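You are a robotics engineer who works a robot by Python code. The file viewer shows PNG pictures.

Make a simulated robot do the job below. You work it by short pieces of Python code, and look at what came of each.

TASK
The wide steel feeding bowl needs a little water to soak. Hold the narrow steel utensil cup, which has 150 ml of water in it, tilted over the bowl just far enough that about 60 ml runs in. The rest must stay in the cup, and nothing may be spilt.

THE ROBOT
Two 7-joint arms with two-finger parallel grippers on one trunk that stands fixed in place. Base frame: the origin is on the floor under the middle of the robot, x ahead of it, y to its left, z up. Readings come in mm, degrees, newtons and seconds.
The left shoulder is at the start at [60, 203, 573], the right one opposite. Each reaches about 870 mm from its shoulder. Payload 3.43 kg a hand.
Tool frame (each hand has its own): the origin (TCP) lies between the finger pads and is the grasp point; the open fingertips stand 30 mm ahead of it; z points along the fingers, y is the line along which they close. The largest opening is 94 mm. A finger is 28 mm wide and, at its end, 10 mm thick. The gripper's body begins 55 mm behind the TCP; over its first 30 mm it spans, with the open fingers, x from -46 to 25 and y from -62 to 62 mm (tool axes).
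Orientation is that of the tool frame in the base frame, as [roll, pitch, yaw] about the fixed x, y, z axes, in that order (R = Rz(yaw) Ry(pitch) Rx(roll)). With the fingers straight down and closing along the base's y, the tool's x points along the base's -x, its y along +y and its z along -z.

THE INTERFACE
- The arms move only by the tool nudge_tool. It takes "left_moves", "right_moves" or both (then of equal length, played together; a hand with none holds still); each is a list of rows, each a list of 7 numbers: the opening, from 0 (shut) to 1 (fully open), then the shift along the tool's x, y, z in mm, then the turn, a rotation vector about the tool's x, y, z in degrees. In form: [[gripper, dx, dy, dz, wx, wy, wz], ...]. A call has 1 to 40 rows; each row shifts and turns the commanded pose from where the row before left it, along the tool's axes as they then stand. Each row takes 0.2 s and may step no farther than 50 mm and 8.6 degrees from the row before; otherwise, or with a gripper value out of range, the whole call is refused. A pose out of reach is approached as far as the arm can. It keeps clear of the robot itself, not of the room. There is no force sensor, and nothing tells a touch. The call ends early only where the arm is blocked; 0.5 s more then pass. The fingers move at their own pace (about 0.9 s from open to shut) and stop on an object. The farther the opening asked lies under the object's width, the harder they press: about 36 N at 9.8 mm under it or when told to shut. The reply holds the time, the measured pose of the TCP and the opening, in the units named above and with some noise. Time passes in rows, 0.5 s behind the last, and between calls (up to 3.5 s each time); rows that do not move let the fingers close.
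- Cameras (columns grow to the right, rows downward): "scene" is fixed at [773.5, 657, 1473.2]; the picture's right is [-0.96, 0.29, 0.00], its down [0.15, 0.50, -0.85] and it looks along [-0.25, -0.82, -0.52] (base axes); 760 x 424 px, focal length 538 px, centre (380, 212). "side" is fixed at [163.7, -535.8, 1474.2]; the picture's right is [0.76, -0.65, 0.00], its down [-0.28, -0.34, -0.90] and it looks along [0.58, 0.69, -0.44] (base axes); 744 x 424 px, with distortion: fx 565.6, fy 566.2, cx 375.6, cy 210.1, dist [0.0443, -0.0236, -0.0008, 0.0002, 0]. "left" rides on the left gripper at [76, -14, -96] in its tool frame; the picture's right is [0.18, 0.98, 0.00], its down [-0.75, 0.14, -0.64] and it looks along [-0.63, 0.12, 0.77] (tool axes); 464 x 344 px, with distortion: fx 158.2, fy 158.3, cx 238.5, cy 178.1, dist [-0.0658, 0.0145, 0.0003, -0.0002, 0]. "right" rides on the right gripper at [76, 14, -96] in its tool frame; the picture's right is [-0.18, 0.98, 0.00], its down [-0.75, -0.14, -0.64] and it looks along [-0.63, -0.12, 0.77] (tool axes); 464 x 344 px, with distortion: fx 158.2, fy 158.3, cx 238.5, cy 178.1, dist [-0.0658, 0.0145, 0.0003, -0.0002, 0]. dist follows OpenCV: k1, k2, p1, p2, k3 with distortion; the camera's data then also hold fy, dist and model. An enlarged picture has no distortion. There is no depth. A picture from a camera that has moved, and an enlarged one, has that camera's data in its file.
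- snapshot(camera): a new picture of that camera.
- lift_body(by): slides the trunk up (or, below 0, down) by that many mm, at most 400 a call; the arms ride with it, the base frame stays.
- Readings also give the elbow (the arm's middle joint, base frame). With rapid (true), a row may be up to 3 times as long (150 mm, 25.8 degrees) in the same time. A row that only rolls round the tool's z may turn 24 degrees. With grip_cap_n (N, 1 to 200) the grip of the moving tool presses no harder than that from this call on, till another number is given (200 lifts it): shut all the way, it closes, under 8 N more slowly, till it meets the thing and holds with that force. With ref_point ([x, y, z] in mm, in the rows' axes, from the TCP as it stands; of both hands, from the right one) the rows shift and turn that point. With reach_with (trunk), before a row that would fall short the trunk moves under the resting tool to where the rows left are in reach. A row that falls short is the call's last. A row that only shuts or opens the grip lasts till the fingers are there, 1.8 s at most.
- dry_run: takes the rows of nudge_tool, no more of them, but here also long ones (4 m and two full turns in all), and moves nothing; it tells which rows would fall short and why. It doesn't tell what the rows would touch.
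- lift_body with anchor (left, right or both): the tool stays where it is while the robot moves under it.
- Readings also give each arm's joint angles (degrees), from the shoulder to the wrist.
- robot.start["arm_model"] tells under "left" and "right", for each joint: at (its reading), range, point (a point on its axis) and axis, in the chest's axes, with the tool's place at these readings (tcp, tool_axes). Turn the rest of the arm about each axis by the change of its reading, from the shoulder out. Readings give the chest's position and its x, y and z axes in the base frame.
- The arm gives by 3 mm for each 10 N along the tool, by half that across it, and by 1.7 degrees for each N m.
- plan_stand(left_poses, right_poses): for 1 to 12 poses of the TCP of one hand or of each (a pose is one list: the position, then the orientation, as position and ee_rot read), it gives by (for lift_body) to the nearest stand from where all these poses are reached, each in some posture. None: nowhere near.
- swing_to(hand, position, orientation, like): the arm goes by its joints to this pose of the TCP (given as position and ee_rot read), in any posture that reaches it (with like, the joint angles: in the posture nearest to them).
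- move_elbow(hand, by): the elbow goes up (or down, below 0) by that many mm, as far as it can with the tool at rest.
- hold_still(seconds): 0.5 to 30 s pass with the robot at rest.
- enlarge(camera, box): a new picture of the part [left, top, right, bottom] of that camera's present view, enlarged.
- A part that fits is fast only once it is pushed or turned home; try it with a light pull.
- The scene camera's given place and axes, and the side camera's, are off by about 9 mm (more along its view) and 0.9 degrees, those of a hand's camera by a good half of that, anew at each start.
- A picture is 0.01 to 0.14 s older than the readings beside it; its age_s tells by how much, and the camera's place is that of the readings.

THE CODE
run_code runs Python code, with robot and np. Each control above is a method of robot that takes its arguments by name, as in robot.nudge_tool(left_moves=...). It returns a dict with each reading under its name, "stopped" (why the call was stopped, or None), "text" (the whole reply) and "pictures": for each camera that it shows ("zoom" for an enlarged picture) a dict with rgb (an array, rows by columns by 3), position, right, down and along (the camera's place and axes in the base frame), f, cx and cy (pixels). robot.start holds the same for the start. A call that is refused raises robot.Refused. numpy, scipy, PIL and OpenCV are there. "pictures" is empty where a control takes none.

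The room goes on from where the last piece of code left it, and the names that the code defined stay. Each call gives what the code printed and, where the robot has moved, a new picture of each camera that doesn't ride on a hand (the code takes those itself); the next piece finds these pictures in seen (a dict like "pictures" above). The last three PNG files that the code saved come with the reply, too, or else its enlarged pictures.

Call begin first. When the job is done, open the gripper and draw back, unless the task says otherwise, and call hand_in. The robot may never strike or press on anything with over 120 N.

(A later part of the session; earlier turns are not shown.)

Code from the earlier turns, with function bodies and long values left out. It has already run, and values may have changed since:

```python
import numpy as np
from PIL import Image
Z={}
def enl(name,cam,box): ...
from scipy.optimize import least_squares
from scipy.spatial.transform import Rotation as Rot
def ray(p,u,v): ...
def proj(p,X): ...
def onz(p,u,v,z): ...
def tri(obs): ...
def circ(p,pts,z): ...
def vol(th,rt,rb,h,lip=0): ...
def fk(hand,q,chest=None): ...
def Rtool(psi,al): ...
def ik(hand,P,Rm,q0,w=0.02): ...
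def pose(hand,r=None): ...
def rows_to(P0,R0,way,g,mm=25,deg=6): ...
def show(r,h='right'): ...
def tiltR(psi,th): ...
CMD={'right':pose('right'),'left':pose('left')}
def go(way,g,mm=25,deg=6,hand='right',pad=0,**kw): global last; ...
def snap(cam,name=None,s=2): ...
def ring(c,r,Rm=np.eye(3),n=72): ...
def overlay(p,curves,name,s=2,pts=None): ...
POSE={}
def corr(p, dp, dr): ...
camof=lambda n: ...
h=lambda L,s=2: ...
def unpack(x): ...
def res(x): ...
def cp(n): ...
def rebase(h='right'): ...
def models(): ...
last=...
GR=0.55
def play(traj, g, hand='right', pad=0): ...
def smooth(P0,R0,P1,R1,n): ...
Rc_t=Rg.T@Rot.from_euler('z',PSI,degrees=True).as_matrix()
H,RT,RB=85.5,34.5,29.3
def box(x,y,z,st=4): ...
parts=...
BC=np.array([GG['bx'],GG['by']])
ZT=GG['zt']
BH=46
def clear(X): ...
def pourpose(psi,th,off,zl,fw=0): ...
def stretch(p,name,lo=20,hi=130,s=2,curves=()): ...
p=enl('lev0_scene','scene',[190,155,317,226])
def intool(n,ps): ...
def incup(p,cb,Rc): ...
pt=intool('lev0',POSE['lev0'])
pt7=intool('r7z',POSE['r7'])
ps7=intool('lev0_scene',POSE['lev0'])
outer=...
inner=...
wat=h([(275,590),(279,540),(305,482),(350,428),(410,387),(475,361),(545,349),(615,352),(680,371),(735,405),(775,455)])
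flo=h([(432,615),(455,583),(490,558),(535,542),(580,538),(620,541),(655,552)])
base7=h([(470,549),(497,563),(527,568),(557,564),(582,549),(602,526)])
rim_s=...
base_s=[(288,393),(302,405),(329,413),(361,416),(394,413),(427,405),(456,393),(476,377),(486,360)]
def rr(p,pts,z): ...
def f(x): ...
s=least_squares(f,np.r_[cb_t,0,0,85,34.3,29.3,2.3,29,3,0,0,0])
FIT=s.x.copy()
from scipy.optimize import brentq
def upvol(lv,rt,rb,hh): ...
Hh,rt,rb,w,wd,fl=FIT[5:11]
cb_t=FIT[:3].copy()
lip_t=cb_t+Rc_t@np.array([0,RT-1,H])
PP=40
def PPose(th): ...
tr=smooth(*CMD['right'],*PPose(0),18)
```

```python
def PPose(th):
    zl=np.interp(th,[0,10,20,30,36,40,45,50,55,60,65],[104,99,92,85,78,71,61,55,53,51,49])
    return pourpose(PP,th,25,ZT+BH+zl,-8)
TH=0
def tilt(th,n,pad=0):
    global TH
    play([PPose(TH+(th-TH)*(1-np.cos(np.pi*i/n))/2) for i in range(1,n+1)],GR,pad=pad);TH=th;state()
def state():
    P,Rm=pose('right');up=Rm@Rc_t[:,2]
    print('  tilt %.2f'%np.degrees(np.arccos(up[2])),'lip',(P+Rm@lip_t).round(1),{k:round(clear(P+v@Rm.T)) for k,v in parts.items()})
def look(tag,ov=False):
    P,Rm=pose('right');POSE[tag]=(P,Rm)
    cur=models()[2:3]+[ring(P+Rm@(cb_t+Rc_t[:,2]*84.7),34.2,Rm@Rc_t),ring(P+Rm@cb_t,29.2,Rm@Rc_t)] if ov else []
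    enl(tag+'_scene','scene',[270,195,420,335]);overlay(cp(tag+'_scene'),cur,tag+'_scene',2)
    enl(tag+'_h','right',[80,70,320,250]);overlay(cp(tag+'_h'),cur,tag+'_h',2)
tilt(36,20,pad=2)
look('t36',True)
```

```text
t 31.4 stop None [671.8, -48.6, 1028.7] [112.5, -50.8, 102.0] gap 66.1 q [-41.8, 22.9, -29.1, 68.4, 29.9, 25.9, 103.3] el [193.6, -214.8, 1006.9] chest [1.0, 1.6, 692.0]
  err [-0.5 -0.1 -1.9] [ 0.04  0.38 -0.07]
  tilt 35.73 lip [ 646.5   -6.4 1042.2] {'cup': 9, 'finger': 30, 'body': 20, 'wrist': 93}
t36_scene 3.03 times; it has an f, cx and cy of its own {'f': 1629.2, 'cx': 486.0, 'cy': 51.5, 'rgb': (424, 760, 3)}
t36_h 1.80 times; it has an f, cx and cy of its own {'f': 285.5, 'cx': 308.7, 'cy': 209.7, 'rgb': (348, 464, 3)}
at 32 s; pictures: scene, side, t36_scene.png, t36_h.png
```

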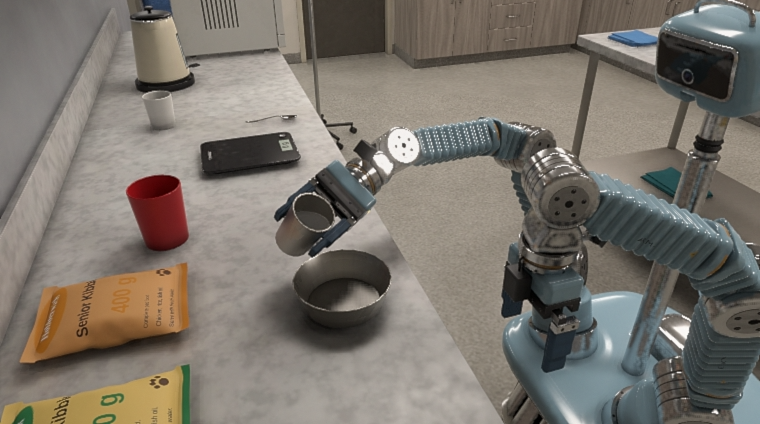

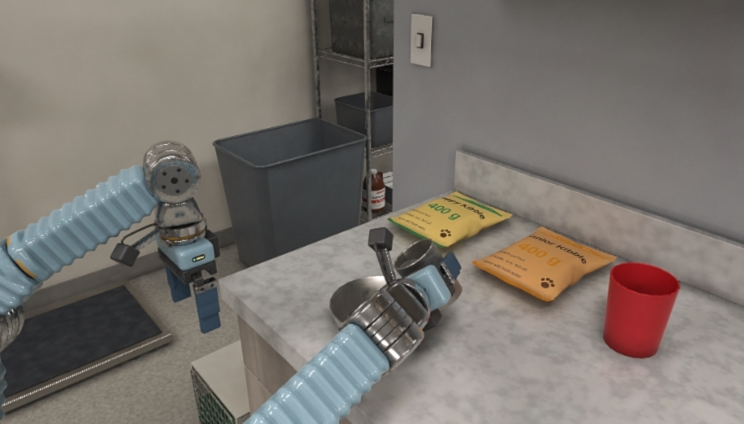

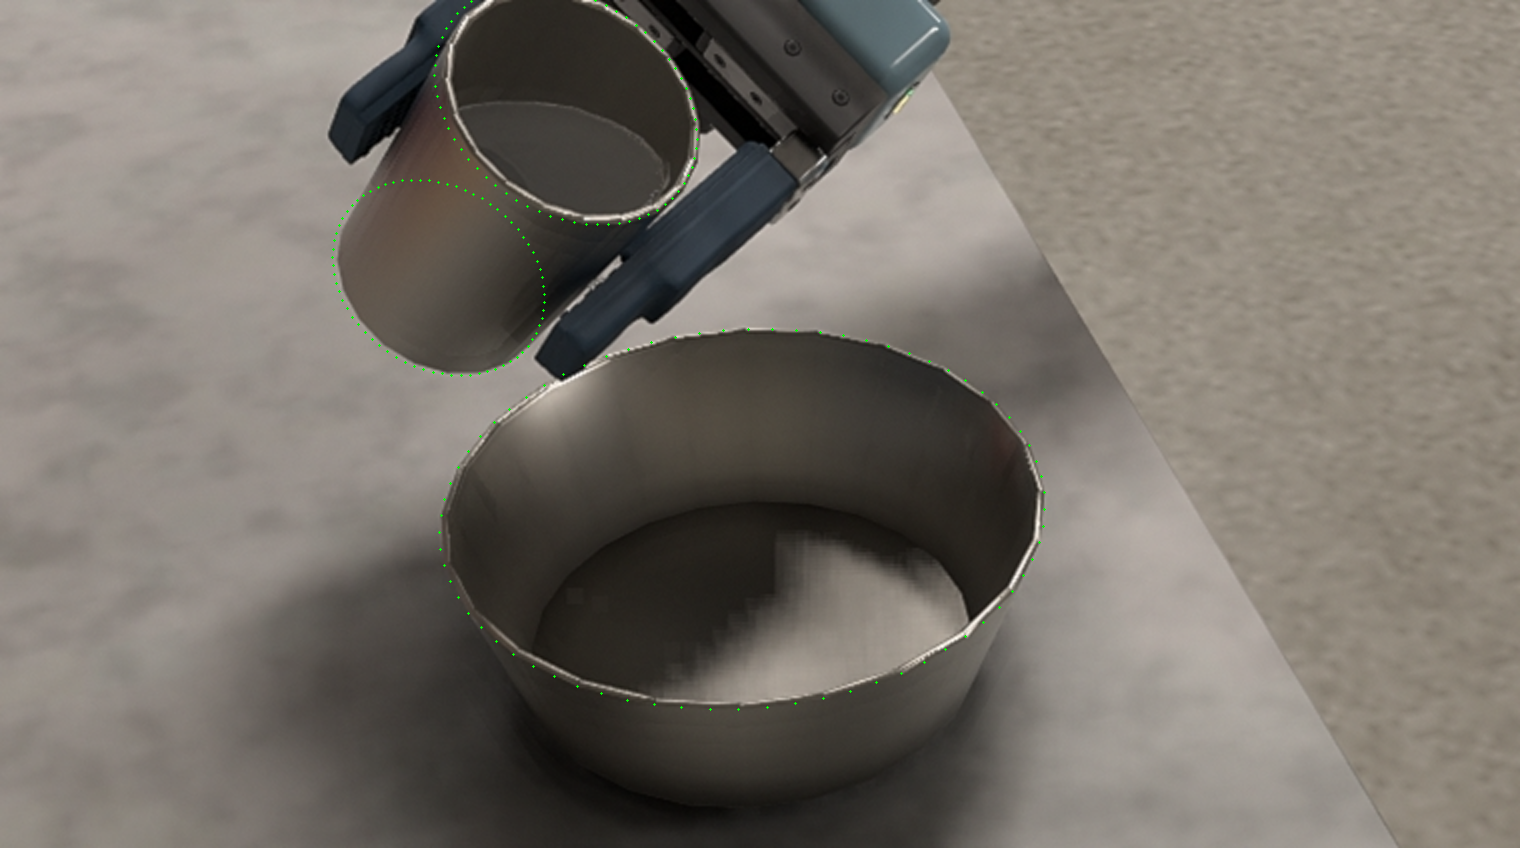

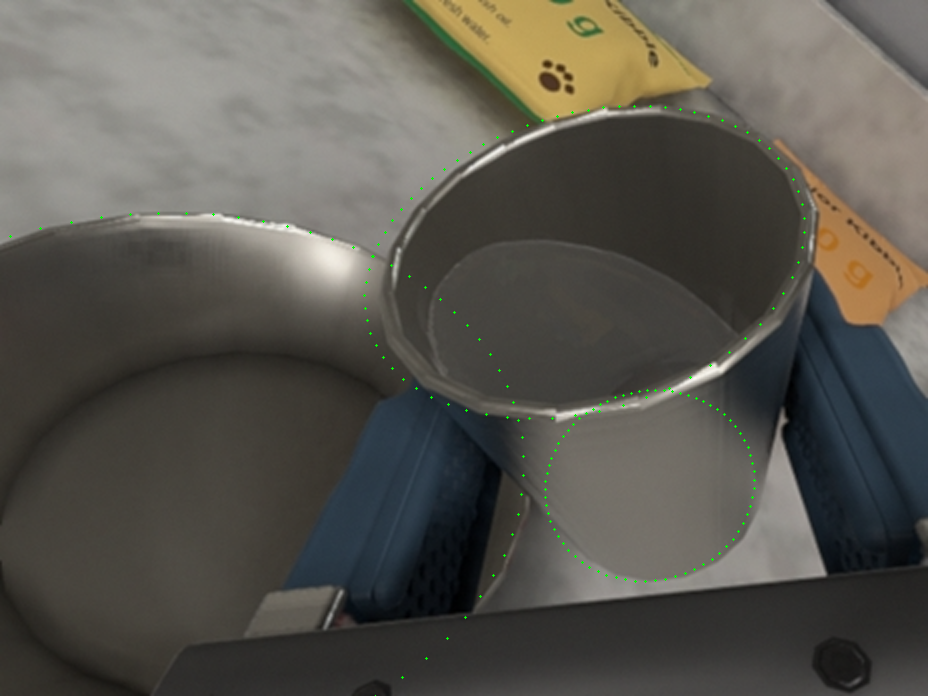

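```python
p=enl('lev36','right',[158,78,302,186]);stretch(p,'lev36')
p=enl('r36z','right',[110,50,350,260])
a=Z['r7z']['rgb'].astype(float).mean(2);b=p['rgb'].astype(float).mean(2)
im=np.clip(np.dstack([a,b,b])*1.5,0,255).astype(np.uint8)
Image.fromarray(im).resize((1392,1044),Image.LANCZOS).save('cmp.png')
enl('c36_scene','scene',[250,185,377,256])
```

```text
lev36 3.10 times; it has an f, cx and cy of its own {'f': 490.5, 'cx': 259.9, 'cy': 323.0, 'rgb': (348, 464, 3)}
r36z 1.56 times; it has an f, cx and cy of its own {'f': 246.3, 'cx': 246.5, 'cy': 213.5, 'rgb': (348, 464, 3)}
c36_scene 5.97 times; it has an f, cx and cy of its own {'f': 3212.5, 'cx': 777.1, 'cy': 161.2, 'rgb': (424, 760, 3)}
at 32 s; pictures: r36z.png, cmp.png, c36_scene.png
```

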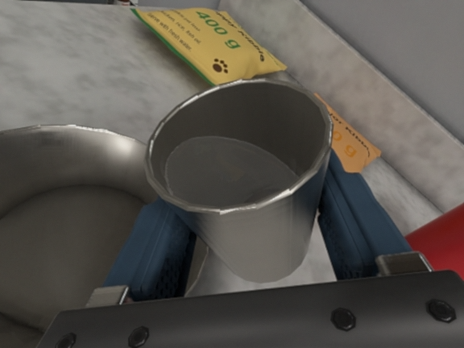

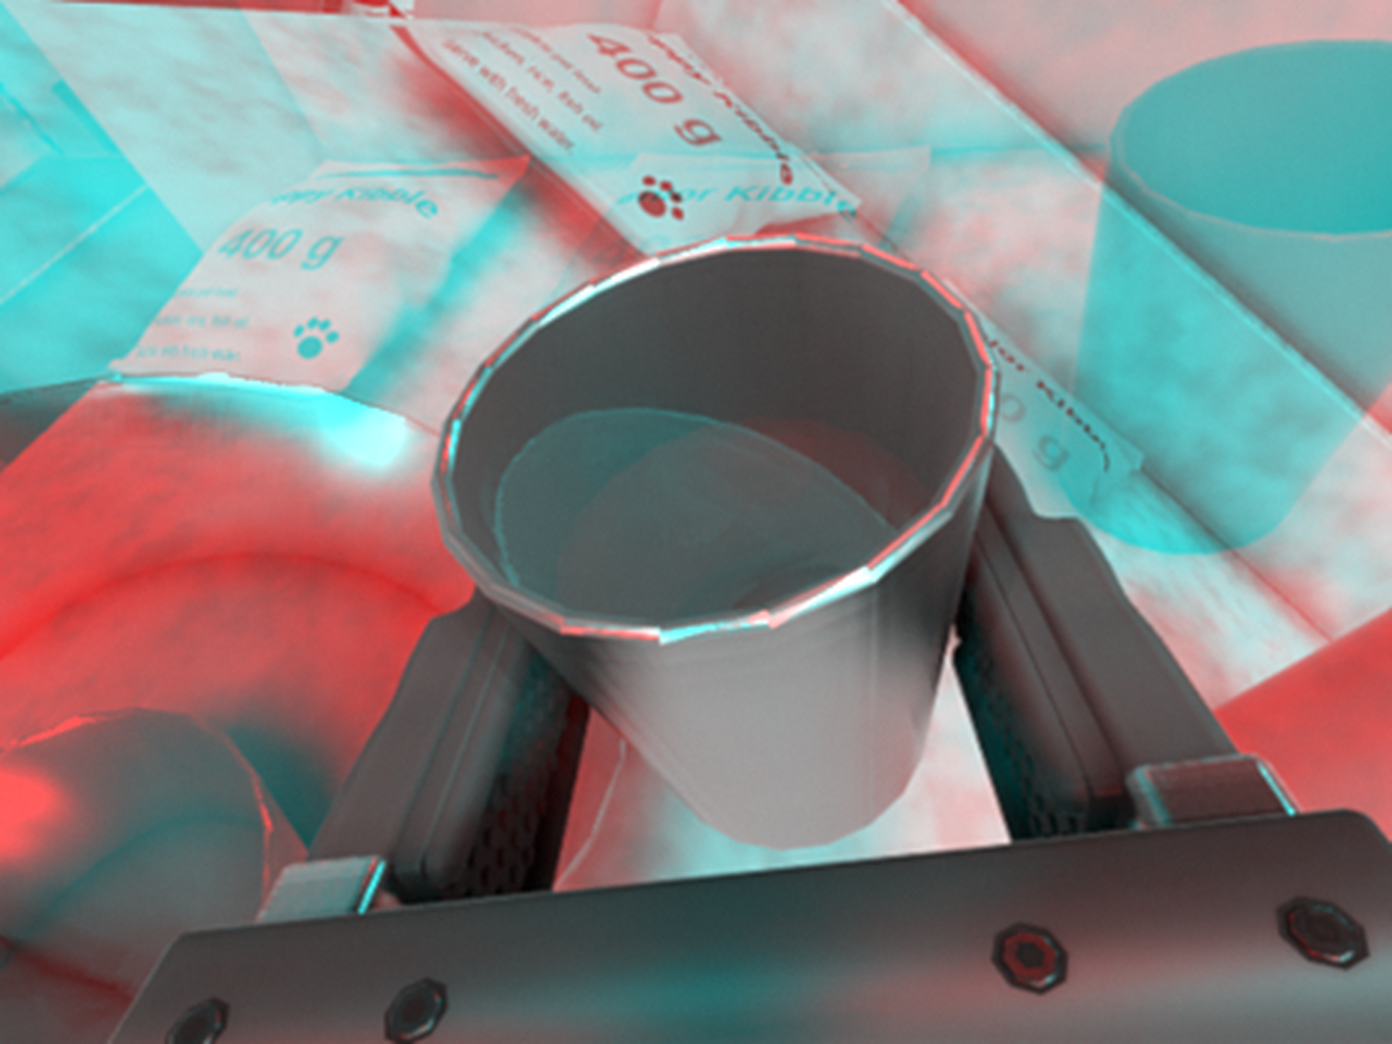

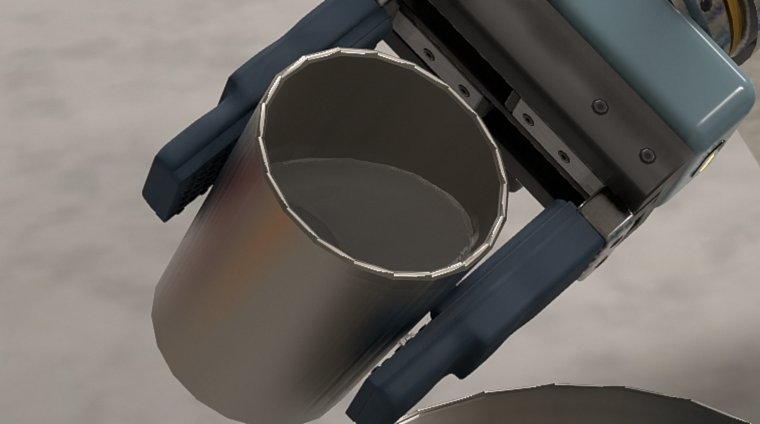

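```python
for n,ps in (('lev0',POSE['lev0']),('r7z',POSE['r7']),('r6z',POSE['r6']),('r3z',POSE['r3']),('t36_h',POSE['t36']),('lev36',POSE['t36']),('r36z',POSE['t36'])):
    p=Z[n];P,Rm=ps
    print(n,(Rm.T@(p['position']-P)).round(1),(Rm.T@p['along']).round(3),(Rm.T@p['right']).round(3))
for i in range(3):
    last=robot.hold_still(seconds=0.5);show(last);state()
print(Rc_t,cb_t,FIT)
Rcf=Rc_t@Rot.from_rotvec([FIT[3],FIT[4],0],degrees=True).as_matrix()
p=dict(pt);p['rgb']=Z['lev36']['rgb']
stretch(p,'chk',curves=[ring(cb_t+Rcf[:,2]*84.7,34.2,Rcf),ring(cb_t+Rc_t[:,2]*84.7,32.1,Rc_t)])
```

```text
lev0 [ 78.5  12.6 -96. ] [-0.632 -0.117  0.766] [-0.184  0.983 -0.002]
r7z [ 78.5  12.6 -96. ] [-0.632 -0.117  0.766] [-0.184  0.983 -0.002]
r6z [ 77.   14.  -97.9] [-0.631 -0.117  0.767] [-0.182  0.983 -0.   ]
r3z [ 79.4  11.9 -94.6] [-0.629 -0.118  0.768] [-0.184  0.983  0.001]
t36_h [ 77.8  15.8 -96.7] [-0.629 -0.12   0.768] [-0.183  0.983  0.003]
lev36 [ 77.8  15.8 -96.7] [-0.629 -0.12   0.768] [-0.183  0.983  0.003]
r36z [ 77.8  15.8 -96.7] [-0.629 -0.12   0.768] [-0.183  0.983  0.003]
t 32.5 stop None [671.8, -48.9, 1028.8] [112.5, -50.8, 102.0] gap 66.1 q [-41.8, 22.8, -29.0, 68.4, 29.9, 25.9, 103.3] el [192.8, -219.3, 1008.4] chest [1.0, 1.6, 692.0]
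  tilt 35.73 lip [ 646.5   -6.7 1042.3] {'cup': 9, 'finger': 30, 'body': 20, 'wrist': 93}
t 33.0 stop None [671.8, -48.9, 1028.8] [112.5, -50.8, 102.0] gap 66.1 q [-41.8, 22.8, -29.0, 68.4, 29.9, 25.9, 103.3] el [192.8, -219.3, 1008.4] chest [1.0, 1.6, 692.0]
  tilt 35.73 lip [ 646.5   -6.7 1042.3] {'cup': 9, 'finger': 30, 'body': 20, 'wrist': 93}
t 33.5 stop None [671.8, -48.9, 1028.7] [112.5, -50.8, 102.0] gap 66.1 q [-41.8, 22.8, -29.0, 68.4, 29.9, 25.9, 103.3] el [192.8, -219.3, 1008.4] chest [1.0, 1.6, 692.0]
  tilt 35.73 lip [ 646.5   -6.7 1042.2] {'cup': 9, 'finger': 29, 'body': 20, 'wrist': 93}
[[ 2.92371705e-01 -4.31602578e-18  9.56304756e-01]
 [-6.14388446e-17 -1.00000000e+00  1.38777878e-17]
 [ 9.56304756e-01 -1.12138618e-17 -2.92371705e-01]] [-41.8539599    1.98576977  20.79138088] [-4.18539599e+01  1.98576977e+00  2.07913809e+01 -5.69290598e-01
 -2.60960531e-01  8.46845469e+01  3.42078754e+01  2.91565794e+01
  2.14203730e+00  2.94095119e+01  1.78447353e+01  3.56628360e-02
 -1.65163034e-01  5.29213089e-01]
at 34 s; pictures: scene, side, chk.png
```

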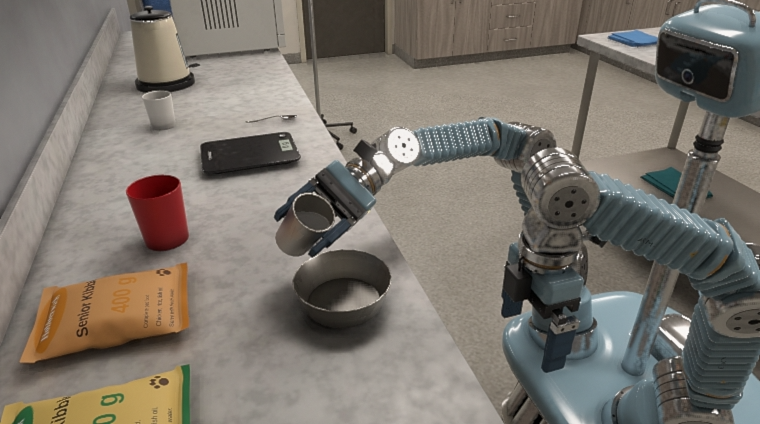

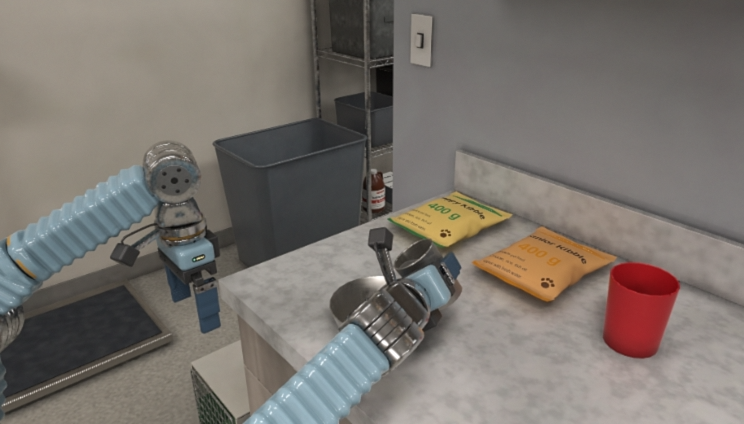

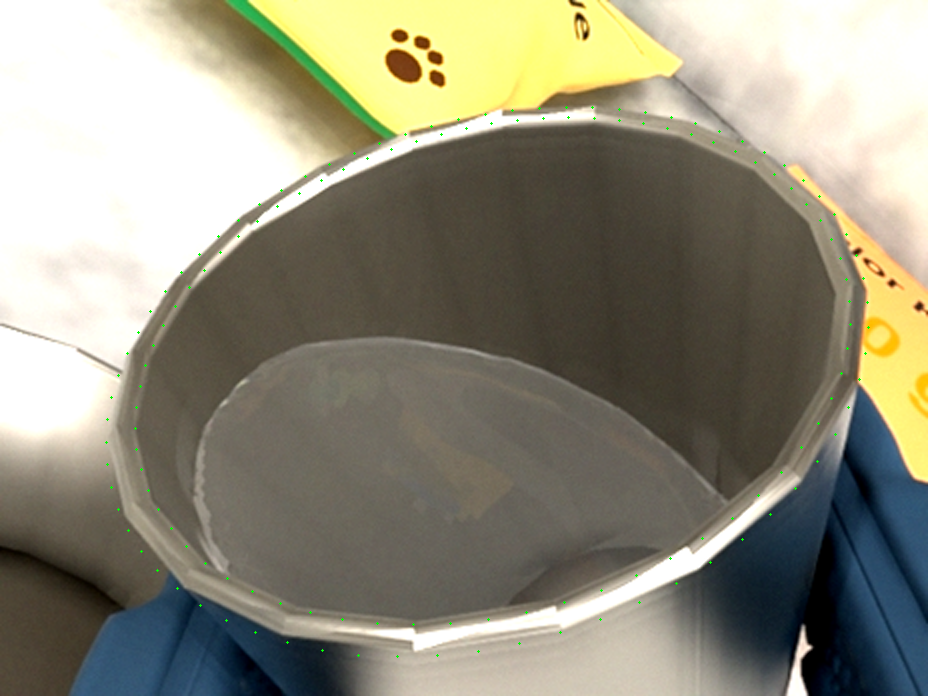

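```python
def PPose(th):
    zl=np.interp(th,[0,10,20,30,36,40,45,50,55,60,65],[104,99,92,85,80,75,68,60,55,52,50])
    return pourpose(PP,th,15,ZT+BH+zl,-6)
print([(th,round(min(clear(PPose(th)[0]+v@PPose(th)[1].T) for v in parts.values()))) for th in range(0,64,4)])
play(smooth(*CMD['right'],*PPose(36),6),GR,pad=1)
def look(tag):
    enl(tag+'_scene','scene',[255,185,420,330])
    enl(tag+'_h','right',[40,70,320,280])
    return Z[tag+'_scene']['rgb'],Z[tag+'_h']['rgb']
tilt(53,16)
a,b=look('p1')
last=robot.hold_still(seconds=2);state()
c,d=look('p2')
Image.fromarray(np.vstack([a,c])).save('A.png');Image.fromarray(np.hstack([b,d])).resize((1624,609),Image.LANCZOS).save('B.png')
p=enl('lev53','right',[158,78,302,186]);stretch(p,'lev53',10,160)
```

```text
[(0, 18), (4, 20), (8, 20), (12, 20), (16, 19), (20, 19), (24, 18), (28, 17), (32, 15), (36, 14), (40, 12), (44, 10), (48, 10), (52, 12), (56, 12), (60, 13)]
t 35.2 stop None [667.4, -39.9, 1030.9] [112.6, -50.8, 102.0] gap 66.1 q [-43.9, 22.9, -30.2, 68.9, 28.6, 25.3, 105.2] el [191.0, -214.0, 1011.5] chest [1.0, 1.6, 692.0]
  err [-0.  -0.4 -1.7] [0.02 0.44 0.01]
t 39.2 stop None [668.0, -43.0, 1022.7] [102.7, -35.0, 108.9] gap 66.1 q [-43.0, 20.7, -26.4, 75.5, 24.1, 14.9, 90.8] el [179.7, -225.8, 1012.9] chest [1.0, 1.6, 692.0]
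  err [-0.6 -2.1 -1.7] [-0.2   0.17  0.01]
  tilt 53.05 lip [6.4140e+02 5.0000e-01 1.0212e+03] {'cup': 12, 'finger': 15, 'body': 13, 'wrist': 78}
p1_scene 2.92 times; it has an f, cx and cy of its own {'f': 1573.0, 'cx': 504.3, 'cy': 79.0, 'rgb': (424, 760, 3)}
p1_h 1.54 times; it has an f, cx and cy of its own {'f': 242.9, 'cx': 331.0, 'cy': 179.3, 'rgb': (348, 464, 3)}
  tilt 53.05 lip [6.4140e+02 5.0000e-01 1.0212e+03] {'cup': 12, 'finger': 15, 'body': 13, 'wrist': 78}
p2_scene 2.92 times; it has an f, cx and cy of its own {'f': 1573.0, 'cx': 504.3, 'cy': 79.0, 'rgb': (424, 760, 3)}
p2_h 1.54 times; it has an f, cx and cy of its own {'f': 242.9, 'cx': 331.0, 'cy': 179.3, 'rgb': (348, 464, 3)}
lev53 3.10 times; it has an f, cx and cy of its own {'f': 490.5, 'cx': 259.9, 'cy': 323.0, 'rgb': (348, 464, 3)}
at 46 s; pictures: scene, side, A.png, B.png, lev53.png
```

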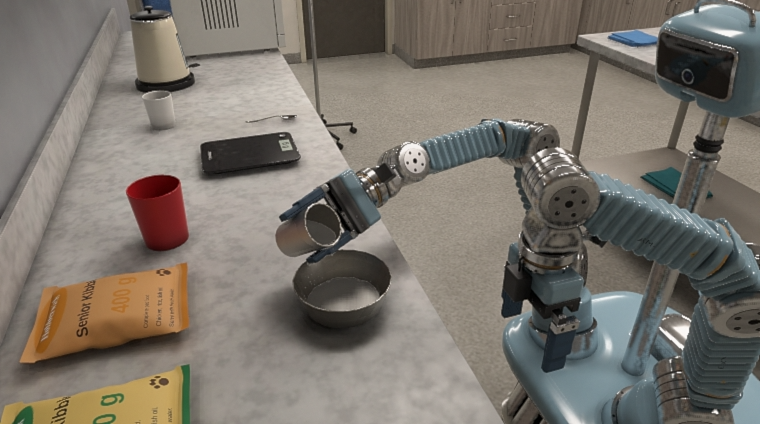

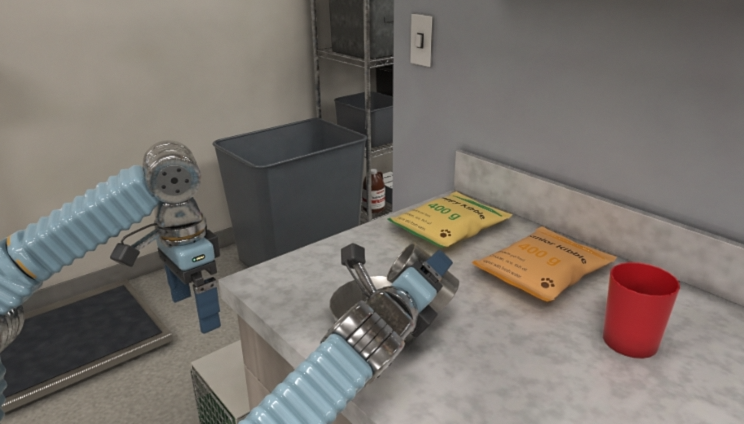

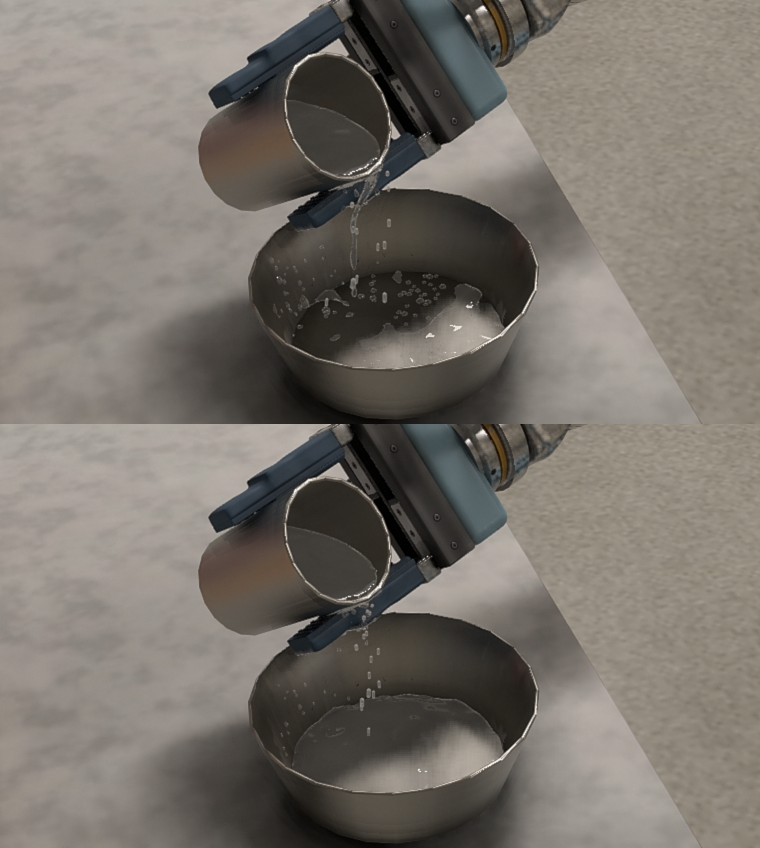

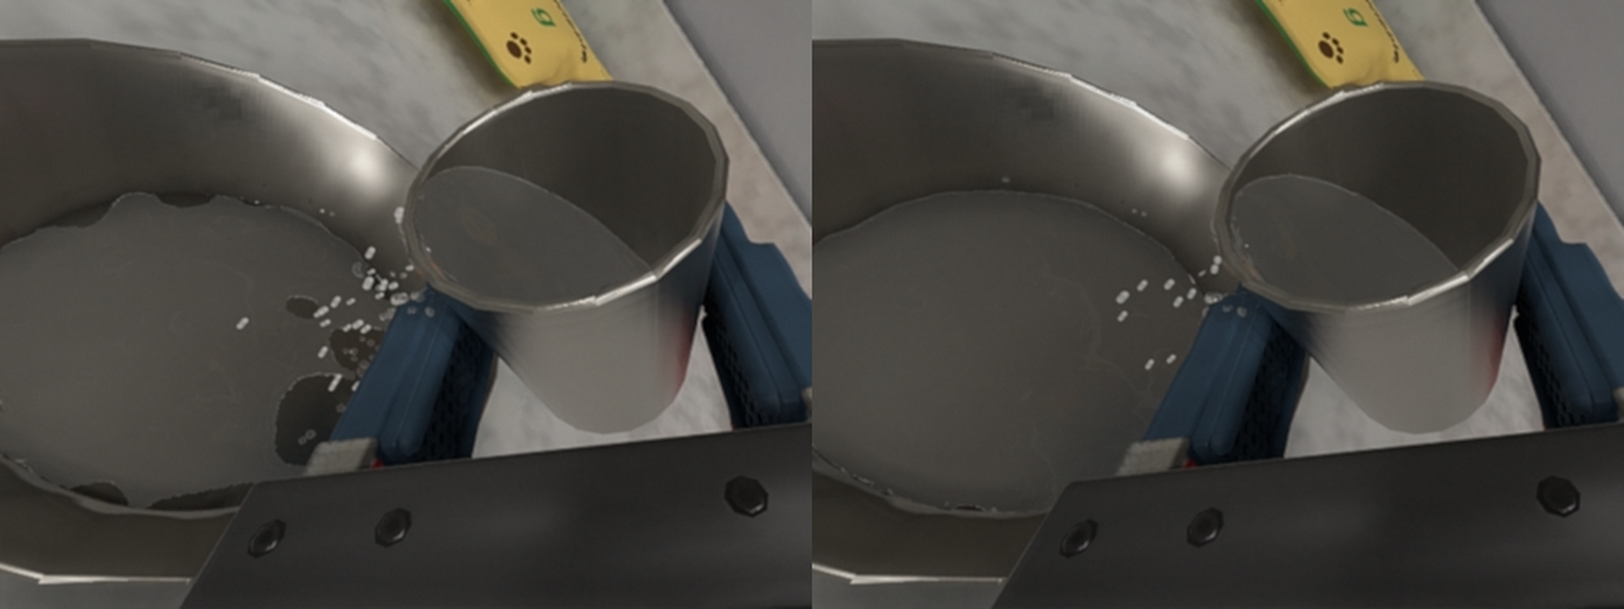

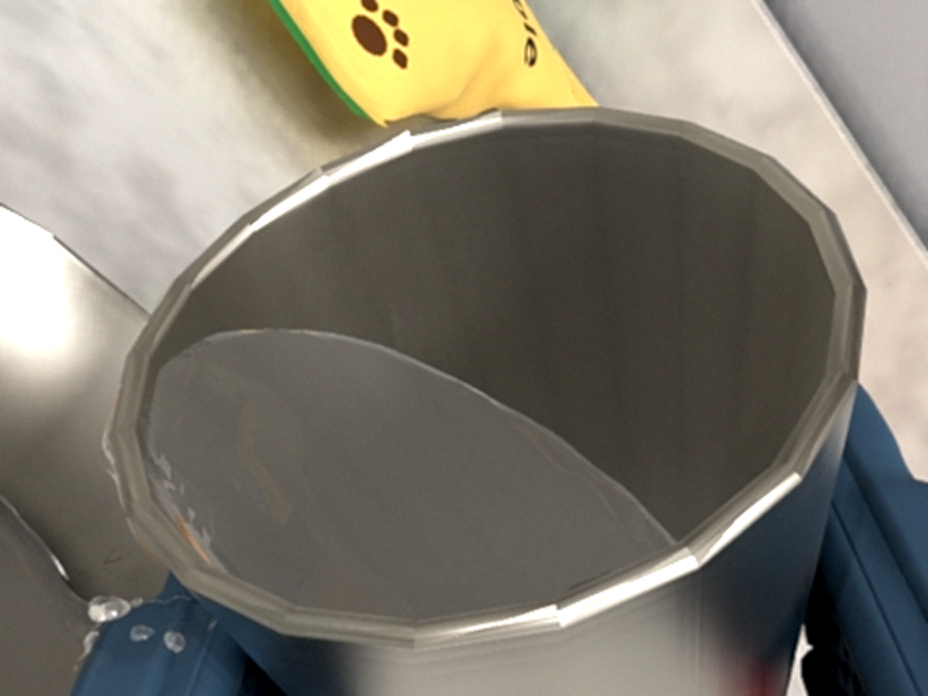

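```python
last=robot.hold_still(seconds=1);state()
POSE['lev53b']=pose('right')
p=enl('lev53b','right',[158,78,302,186]);stretch(p,'lev53b',10,160)
p=enl('q1_scene','scene',[255,200,382,271]);p2=enl('q2_scene','scene',[265,245,405,335])
Image.fromarray(np.vstack([p['rgb'],p2['rgb']])).resize((1140,1272),Image.LANCZOS).save('A.png')
p=enl('q_side','side',[320,235,480,365])
```

```text
tilt 53.05 lip [6.4140e+02 5.0000e-01 1.0212e+03] {'cup': 12, 'finger': 15, 'body': 13, 'wrist': 78}
lev53b 3.10 times; it has an f, cx and cy of its own {'f': 490.5, 'cx': 259.9, 'cy': 323.0, 'rgb': (348, 464, 3)}
q1_scene 5.97 times; it has an f, cx and cy of its own {'f': 3212.5, 'cx': 747.3, 'cy': 71.7, 'rgb': (424, 760, 3)}
q2_scene 4.71 times; it has an f, cx and cy of its own {'f': 2534.3, 'cx': 592.0, 'cy': -155.5, 'rgb': (424, 760, 3)}
q_side 3.27 times; it has an f, cx and cy of its own {'f': 1848.7, 'cx': 292.4, 'cy': -81.2, 'rgb': (423, 744, 3)}
at 48 s; pictures: scene, side, q2_scene.png, A.png, q_side.png
```

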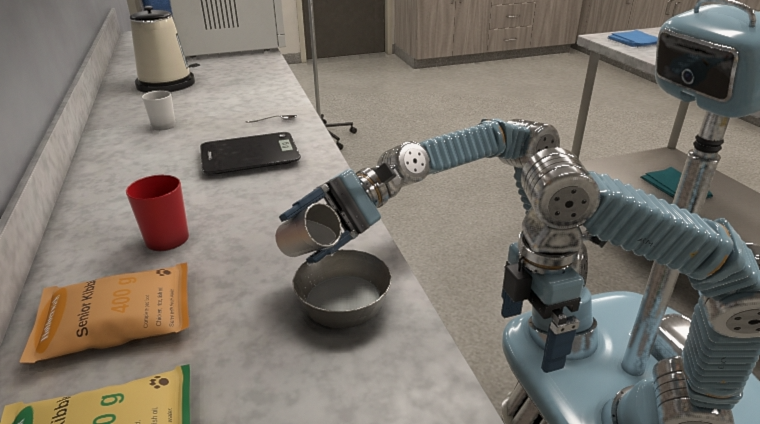

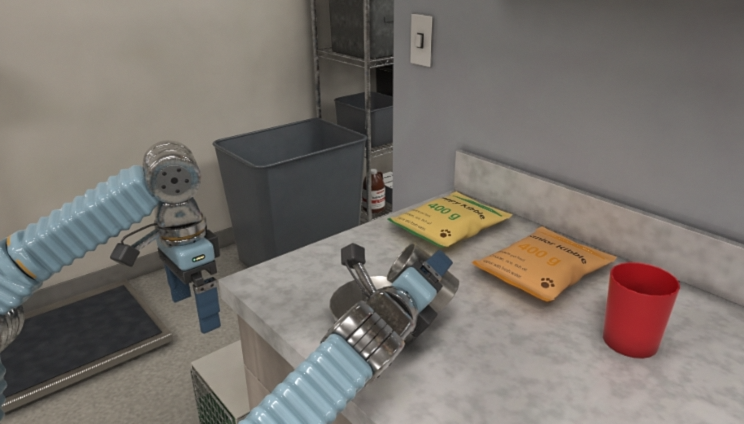

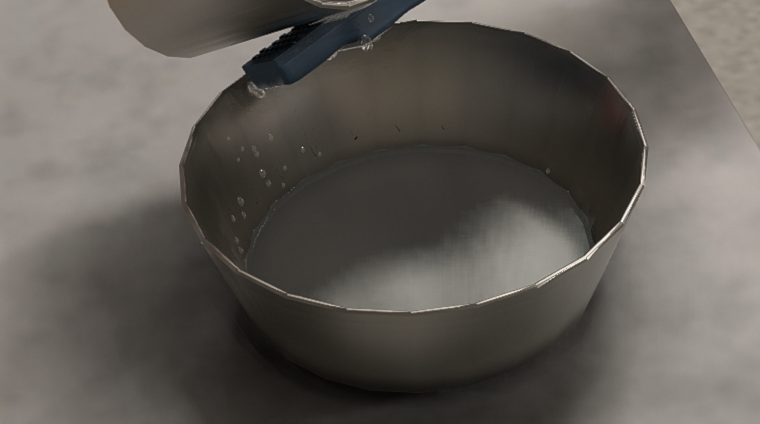

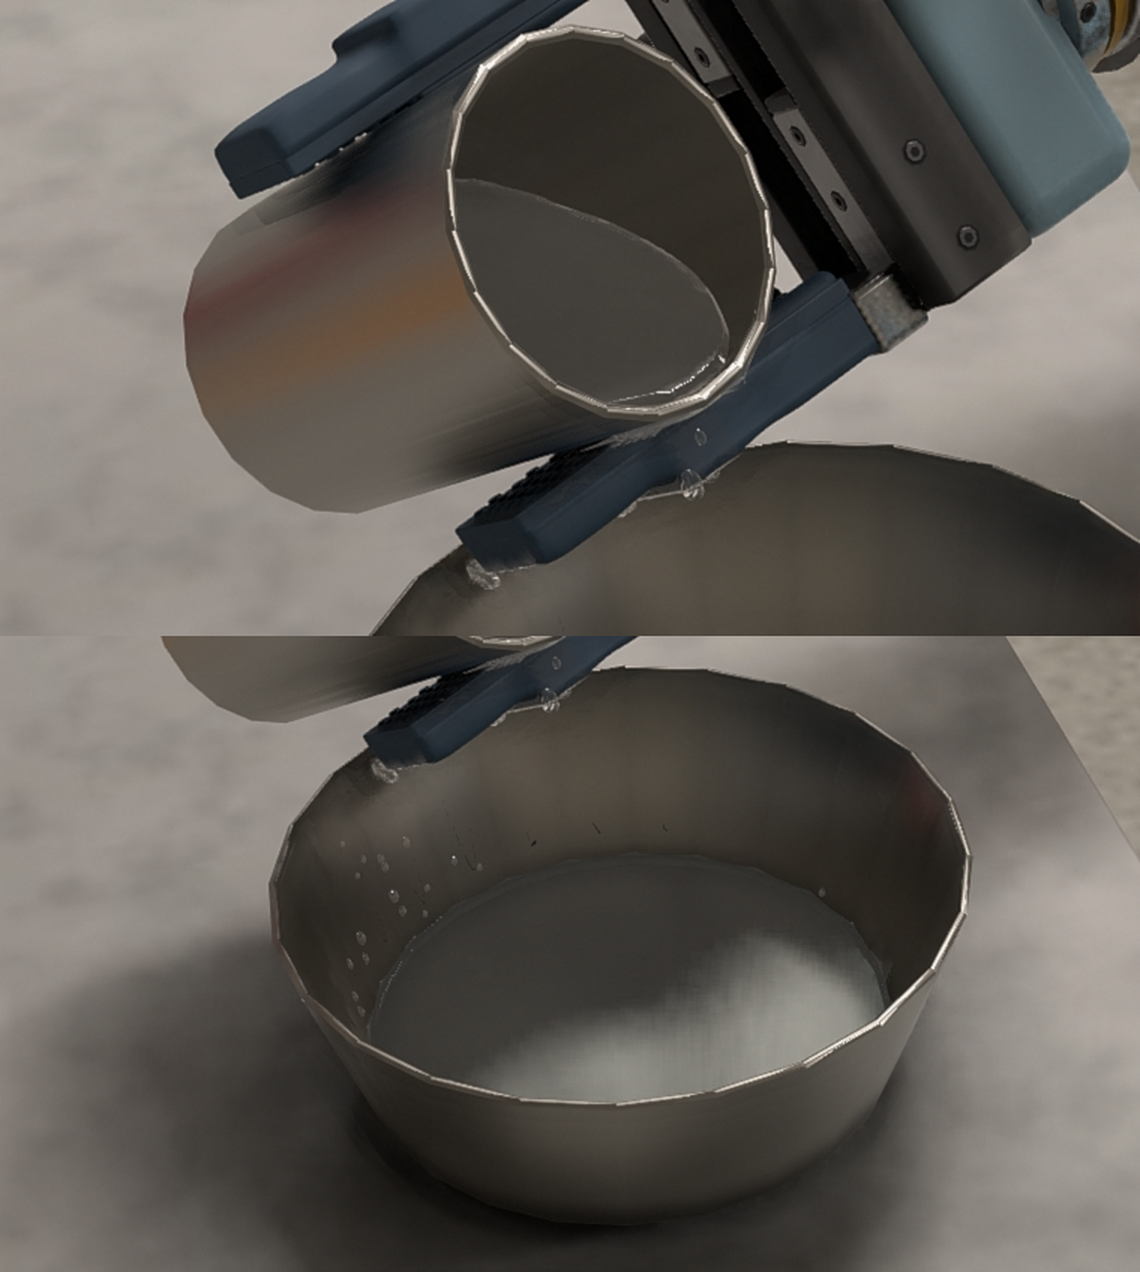

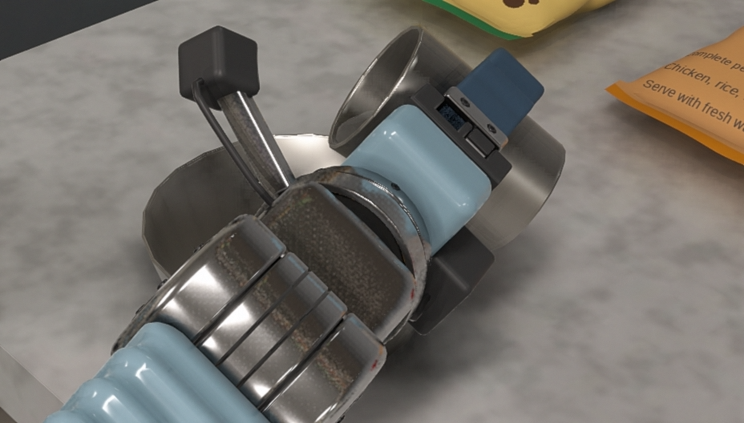

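View /workdir/runs/start0/lev53b.png

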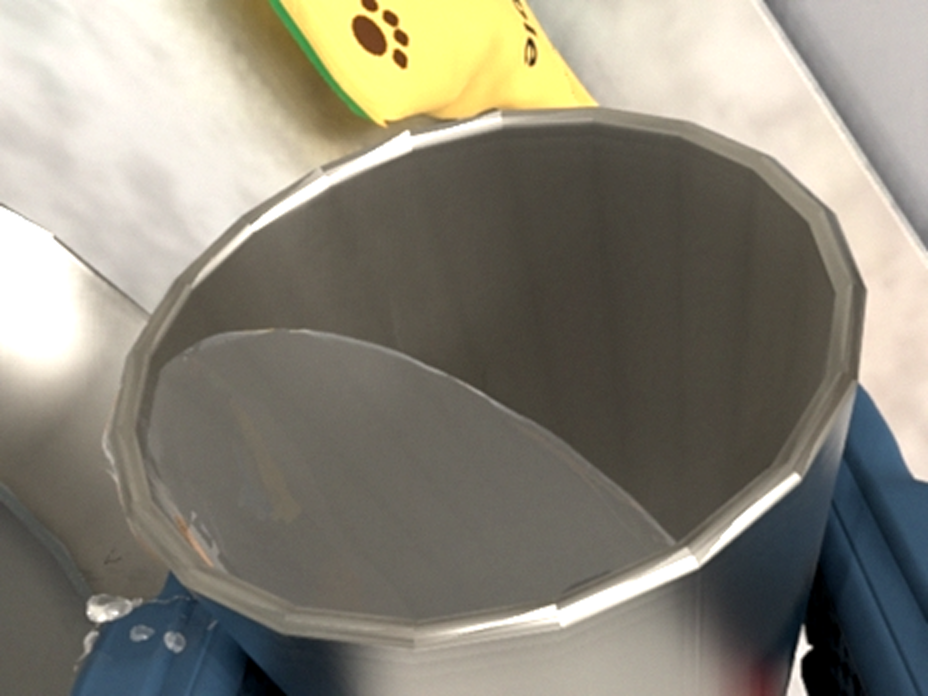

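```python
pc=incup(pt,FIT[:3],Rcf)
Hh,rt,rb,w,wd,_=FIT[5:11];FL=2.2
ri=lambda z: rb-w+(rt-rb)*z/Hh
def hit(p,u,v):
    d=ray(p,u,v);o=p['position'];k=(rt-rb)/Hh;r0=ri(o[2])
    a=d[0]**2+d[1]**2-(k*d[2])**2;b=2*(o[0]*d[0]+o[1]*d[1]-r0*k*d[2]);c=o[0]**2+o[1]**2-r0**2
    t=(-b+np.sqrt(max(b*b-4*a*c,0)))/(2*a);return o+t*d
gx=np.stack(np.meshgrid(np.arange(-33,33,.5)+.25,np.arange(-33,33,.5)+.25,np.arange(FL,Hh,.5)+.25),-1).reshape(-1,3)
gx=gx[np.hypot(gx[:,0],gx[:,1])<ri(gx[:,2])]
def meas(pts,Rm,p=None):
    X=np.array([hit(p or pc,u,v) for u,v in pts]);n=Rcf.T@Rm.T@np.array([0,0,1.])
    lv=X@n;lipz=(ring([0,0,Hh],ri(Hh))@n).min()
    V=(gx@n<np.median(lv)).sum()*.125/1e3
    print('tilt %.1f'%np.degrees(np.arccos(n[2])),'level-lip',(lv-lipz).round(1),'V %.1f'%V);return V
V0=meas(wat,POSE['lev0'][1])
V36=meas(h([(196,470),(207,425),(240,380),(290,350),(350,338),(410,339),(470,349),(530,365),(590,394),(650,432),(700,475)]),POSE['t36'][1])
V53=meas(h([(160,372),(200,343),(250,330),(300,329),(350,338),(400,353),(450,376),(500,403),(550,434),(600,472),(640,508),(670,538)]),POSE['lev53b'][1])
print(V53/V0*150,V53/V36*150)
P,Rm=pose('right')
for nm,x in dict(tip=[-14,-43,30],tip2=[-14,-33,30],root=[-15,-52,-50],step=[-15,-52,-2]).items():
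    X=P+Rm@np.array(x);print(nm,X.round(),np.linalg.norm(X[:2]-BC).round())
X=P+Rm@(cb_t+Rc_t@[0,29.2,0]);print('cup corner',X.round(),np.linalg.norm(X[:2]-BC).round())
```

```text
tilt 0.7 level-lip [-30.  -29.2 -29.  -28.8 -28.8 -28.9 -28.9 -29.  -29.1 -29.2 -29.7] V 137.7
tilt 36.3 level-lip [-8.8 -8.2 -7.4 -6.8 -6.5 -6.3 -6.  -5.4 -5.5 -5.2 -5. ] V 133.6
tilt 53.6 level-lip [-1.  -0.9 -0.5  0.   0.4  0.8  1.   1.3  1.7  2.1  2.4  2.7] V 106.8
116.31235603861842 119.87613892419893
tip [681. -21. 975.] 59.0
tip2 [685. -26. 983.] 65.0
root [608. -53. 982.] 76.0
step [650. -32. 973.] 51.0
cup corner [687. -54. 973.] 88.0
at 48 s; pictures: none, as the robot has not moved
```

```python
def minz(th,off,fw,c=10):
    for zl in range(1080,960,-1):
        P,Rm=pourpose(PP,th,off,zl,fw)
        if min(clear(P+v@Rm.T) for v in parts.values())<c: return zl+1-ZT-BH
OFF,FW=-2,-4
ths=[0,10,20,30,36,40,45,50,53,56,60,64];zs=[minz(t,OFF,FW,11) for t in ths];print(np.round(zs))
for th in (53,59):
    P,Rm=pourpose(PP,th,OFF,ZT+BH+np.interp(th,ths,zs),FW)
    print({nm:np.linalg.norm((P+Rm@np.array(x))[:2]-BC).round() for nm,x in dict(tip=[-14,-43,30],tip2=[-14,-33,30],root=[-15,-52,-50],step=[-15,-52,-2],corner=cb_t+Rc_t@[0,29.2,0]).items()})
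def PPose(th): return pourpose(PP,th,OFF,ZT+BH+np.interp(th,ths,zs),FW)
play(smooth(*CMD['right'],*PPose(53),12),GR,pad=1);state()
tilt(58,5)
a,b=look('p3')
last=robot.hold_still(seconds=2);state()
c,d=look('p4')
last=robot.hold_still(seconds=4);state()
Image.fromarray(np.vstack([a,c])).save('A.png');Image.fromarray(np.hstack([b,d])).resize((1624,609),Image.LANCZOS).save('B.png')
POSE['lev58']=pose('right')
p=enl('lev58','right',[158,78,302,186]);stretch(p,'lev58',10,160)
```

```text
[78. 86. 82. 81. 79. 77. 73. 67. 64. 61. 58. 54.]
{'tip': np.float64(42.0), 'tip2': np.float64(48.0), 'root': np.float64(66.0), 'step': np.float64(33.0), 'corner': np.float64(69.0)}
{'tip': np.float64(47.0), 'tip2': np.float64(52.0), 'root': np.float64(67.0), 'step': np.float64(38.0), 'corner': np.float64(74.0)}
t 50.3 stop None [657.8, -28.3, 1029.2] [102.8, -35.0, 108.9] gap 66.0 q [-48.5, 21.0, -30.9, 75.4, 21.5, 15.1, 95.3] el [174.9, -211.0, 1015.8] chest [0.9, 1.6, 692.0]
  err [-1.4 -1.7 -2.3] [-0.23  0.25  0.06]
  tilt 53.02 lip [ 631.2   15.2 1027.7] {'cup': 14, 'finger': 23, 'body': 12, 'wrist': 84}
t 52.0 stop None [657.8, -29.2, 1028.3] [100.4, -30.5, 110.1] gap 66.0 q [-48.2, 20.4, -29.8, 77.3, 20.0, 11.9, 91.6] el [173.0, -214.5, 1015.1] chest [0.9, 1.6, 692.0]
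  err [-1.2 -2.9 -3. ] [ 0.03  0.06 -0.05]
  tilt 57.94 lip [ 631.5   14.1 1022.5] {'cup': 14, 'finger': 19, 'body': 11, 'wrist': 80}
p3_scene 2.92 times; it has an f, cx and cy of its own {'f': 1573.0, 'cx': 504.3, 'cy': 79.0, 'rgb': (424, 760, 3)}
p3_h 1.54 times; it has an f, cx and cy of its own {'f': 242.9, 'cx': 331.0, 'cy': 179.3, 'rgb': (348, 464, 3)}
  tilt 57.81 lip [ 631.5   14.2 1022.5] {'cup': 14, 'finger': 19, 'body': 11, 'wrist': 80}
p4_scene 2.92 times; it has an f, cx and cy of its own {'f': 1573.0, 'cx': 504.3, 'cy': 79.0, 'rgb': (424, 760, 3)}
p4_h 1.54 times; it has an f, cx and cy of its own {'f': 242.9, 'cx': 331.0, 'cy': 179.3, 'rgb': (348, 464, 3)}
  tilt 57.81 lip [ 631.5   14.2 1022.5] {'cup': 14, 'finger': 19, 'body': 11, 'wrist': 80}
lev58 3.10 times; it has an f, cx and cy of its own {'f': 490.5, 'cx': 259.9, 'cy': 323.0, 'rgb': (348, 464, 3)}
at 61 s; pictures: scene, side, A.png, B.png, lev58.png
```

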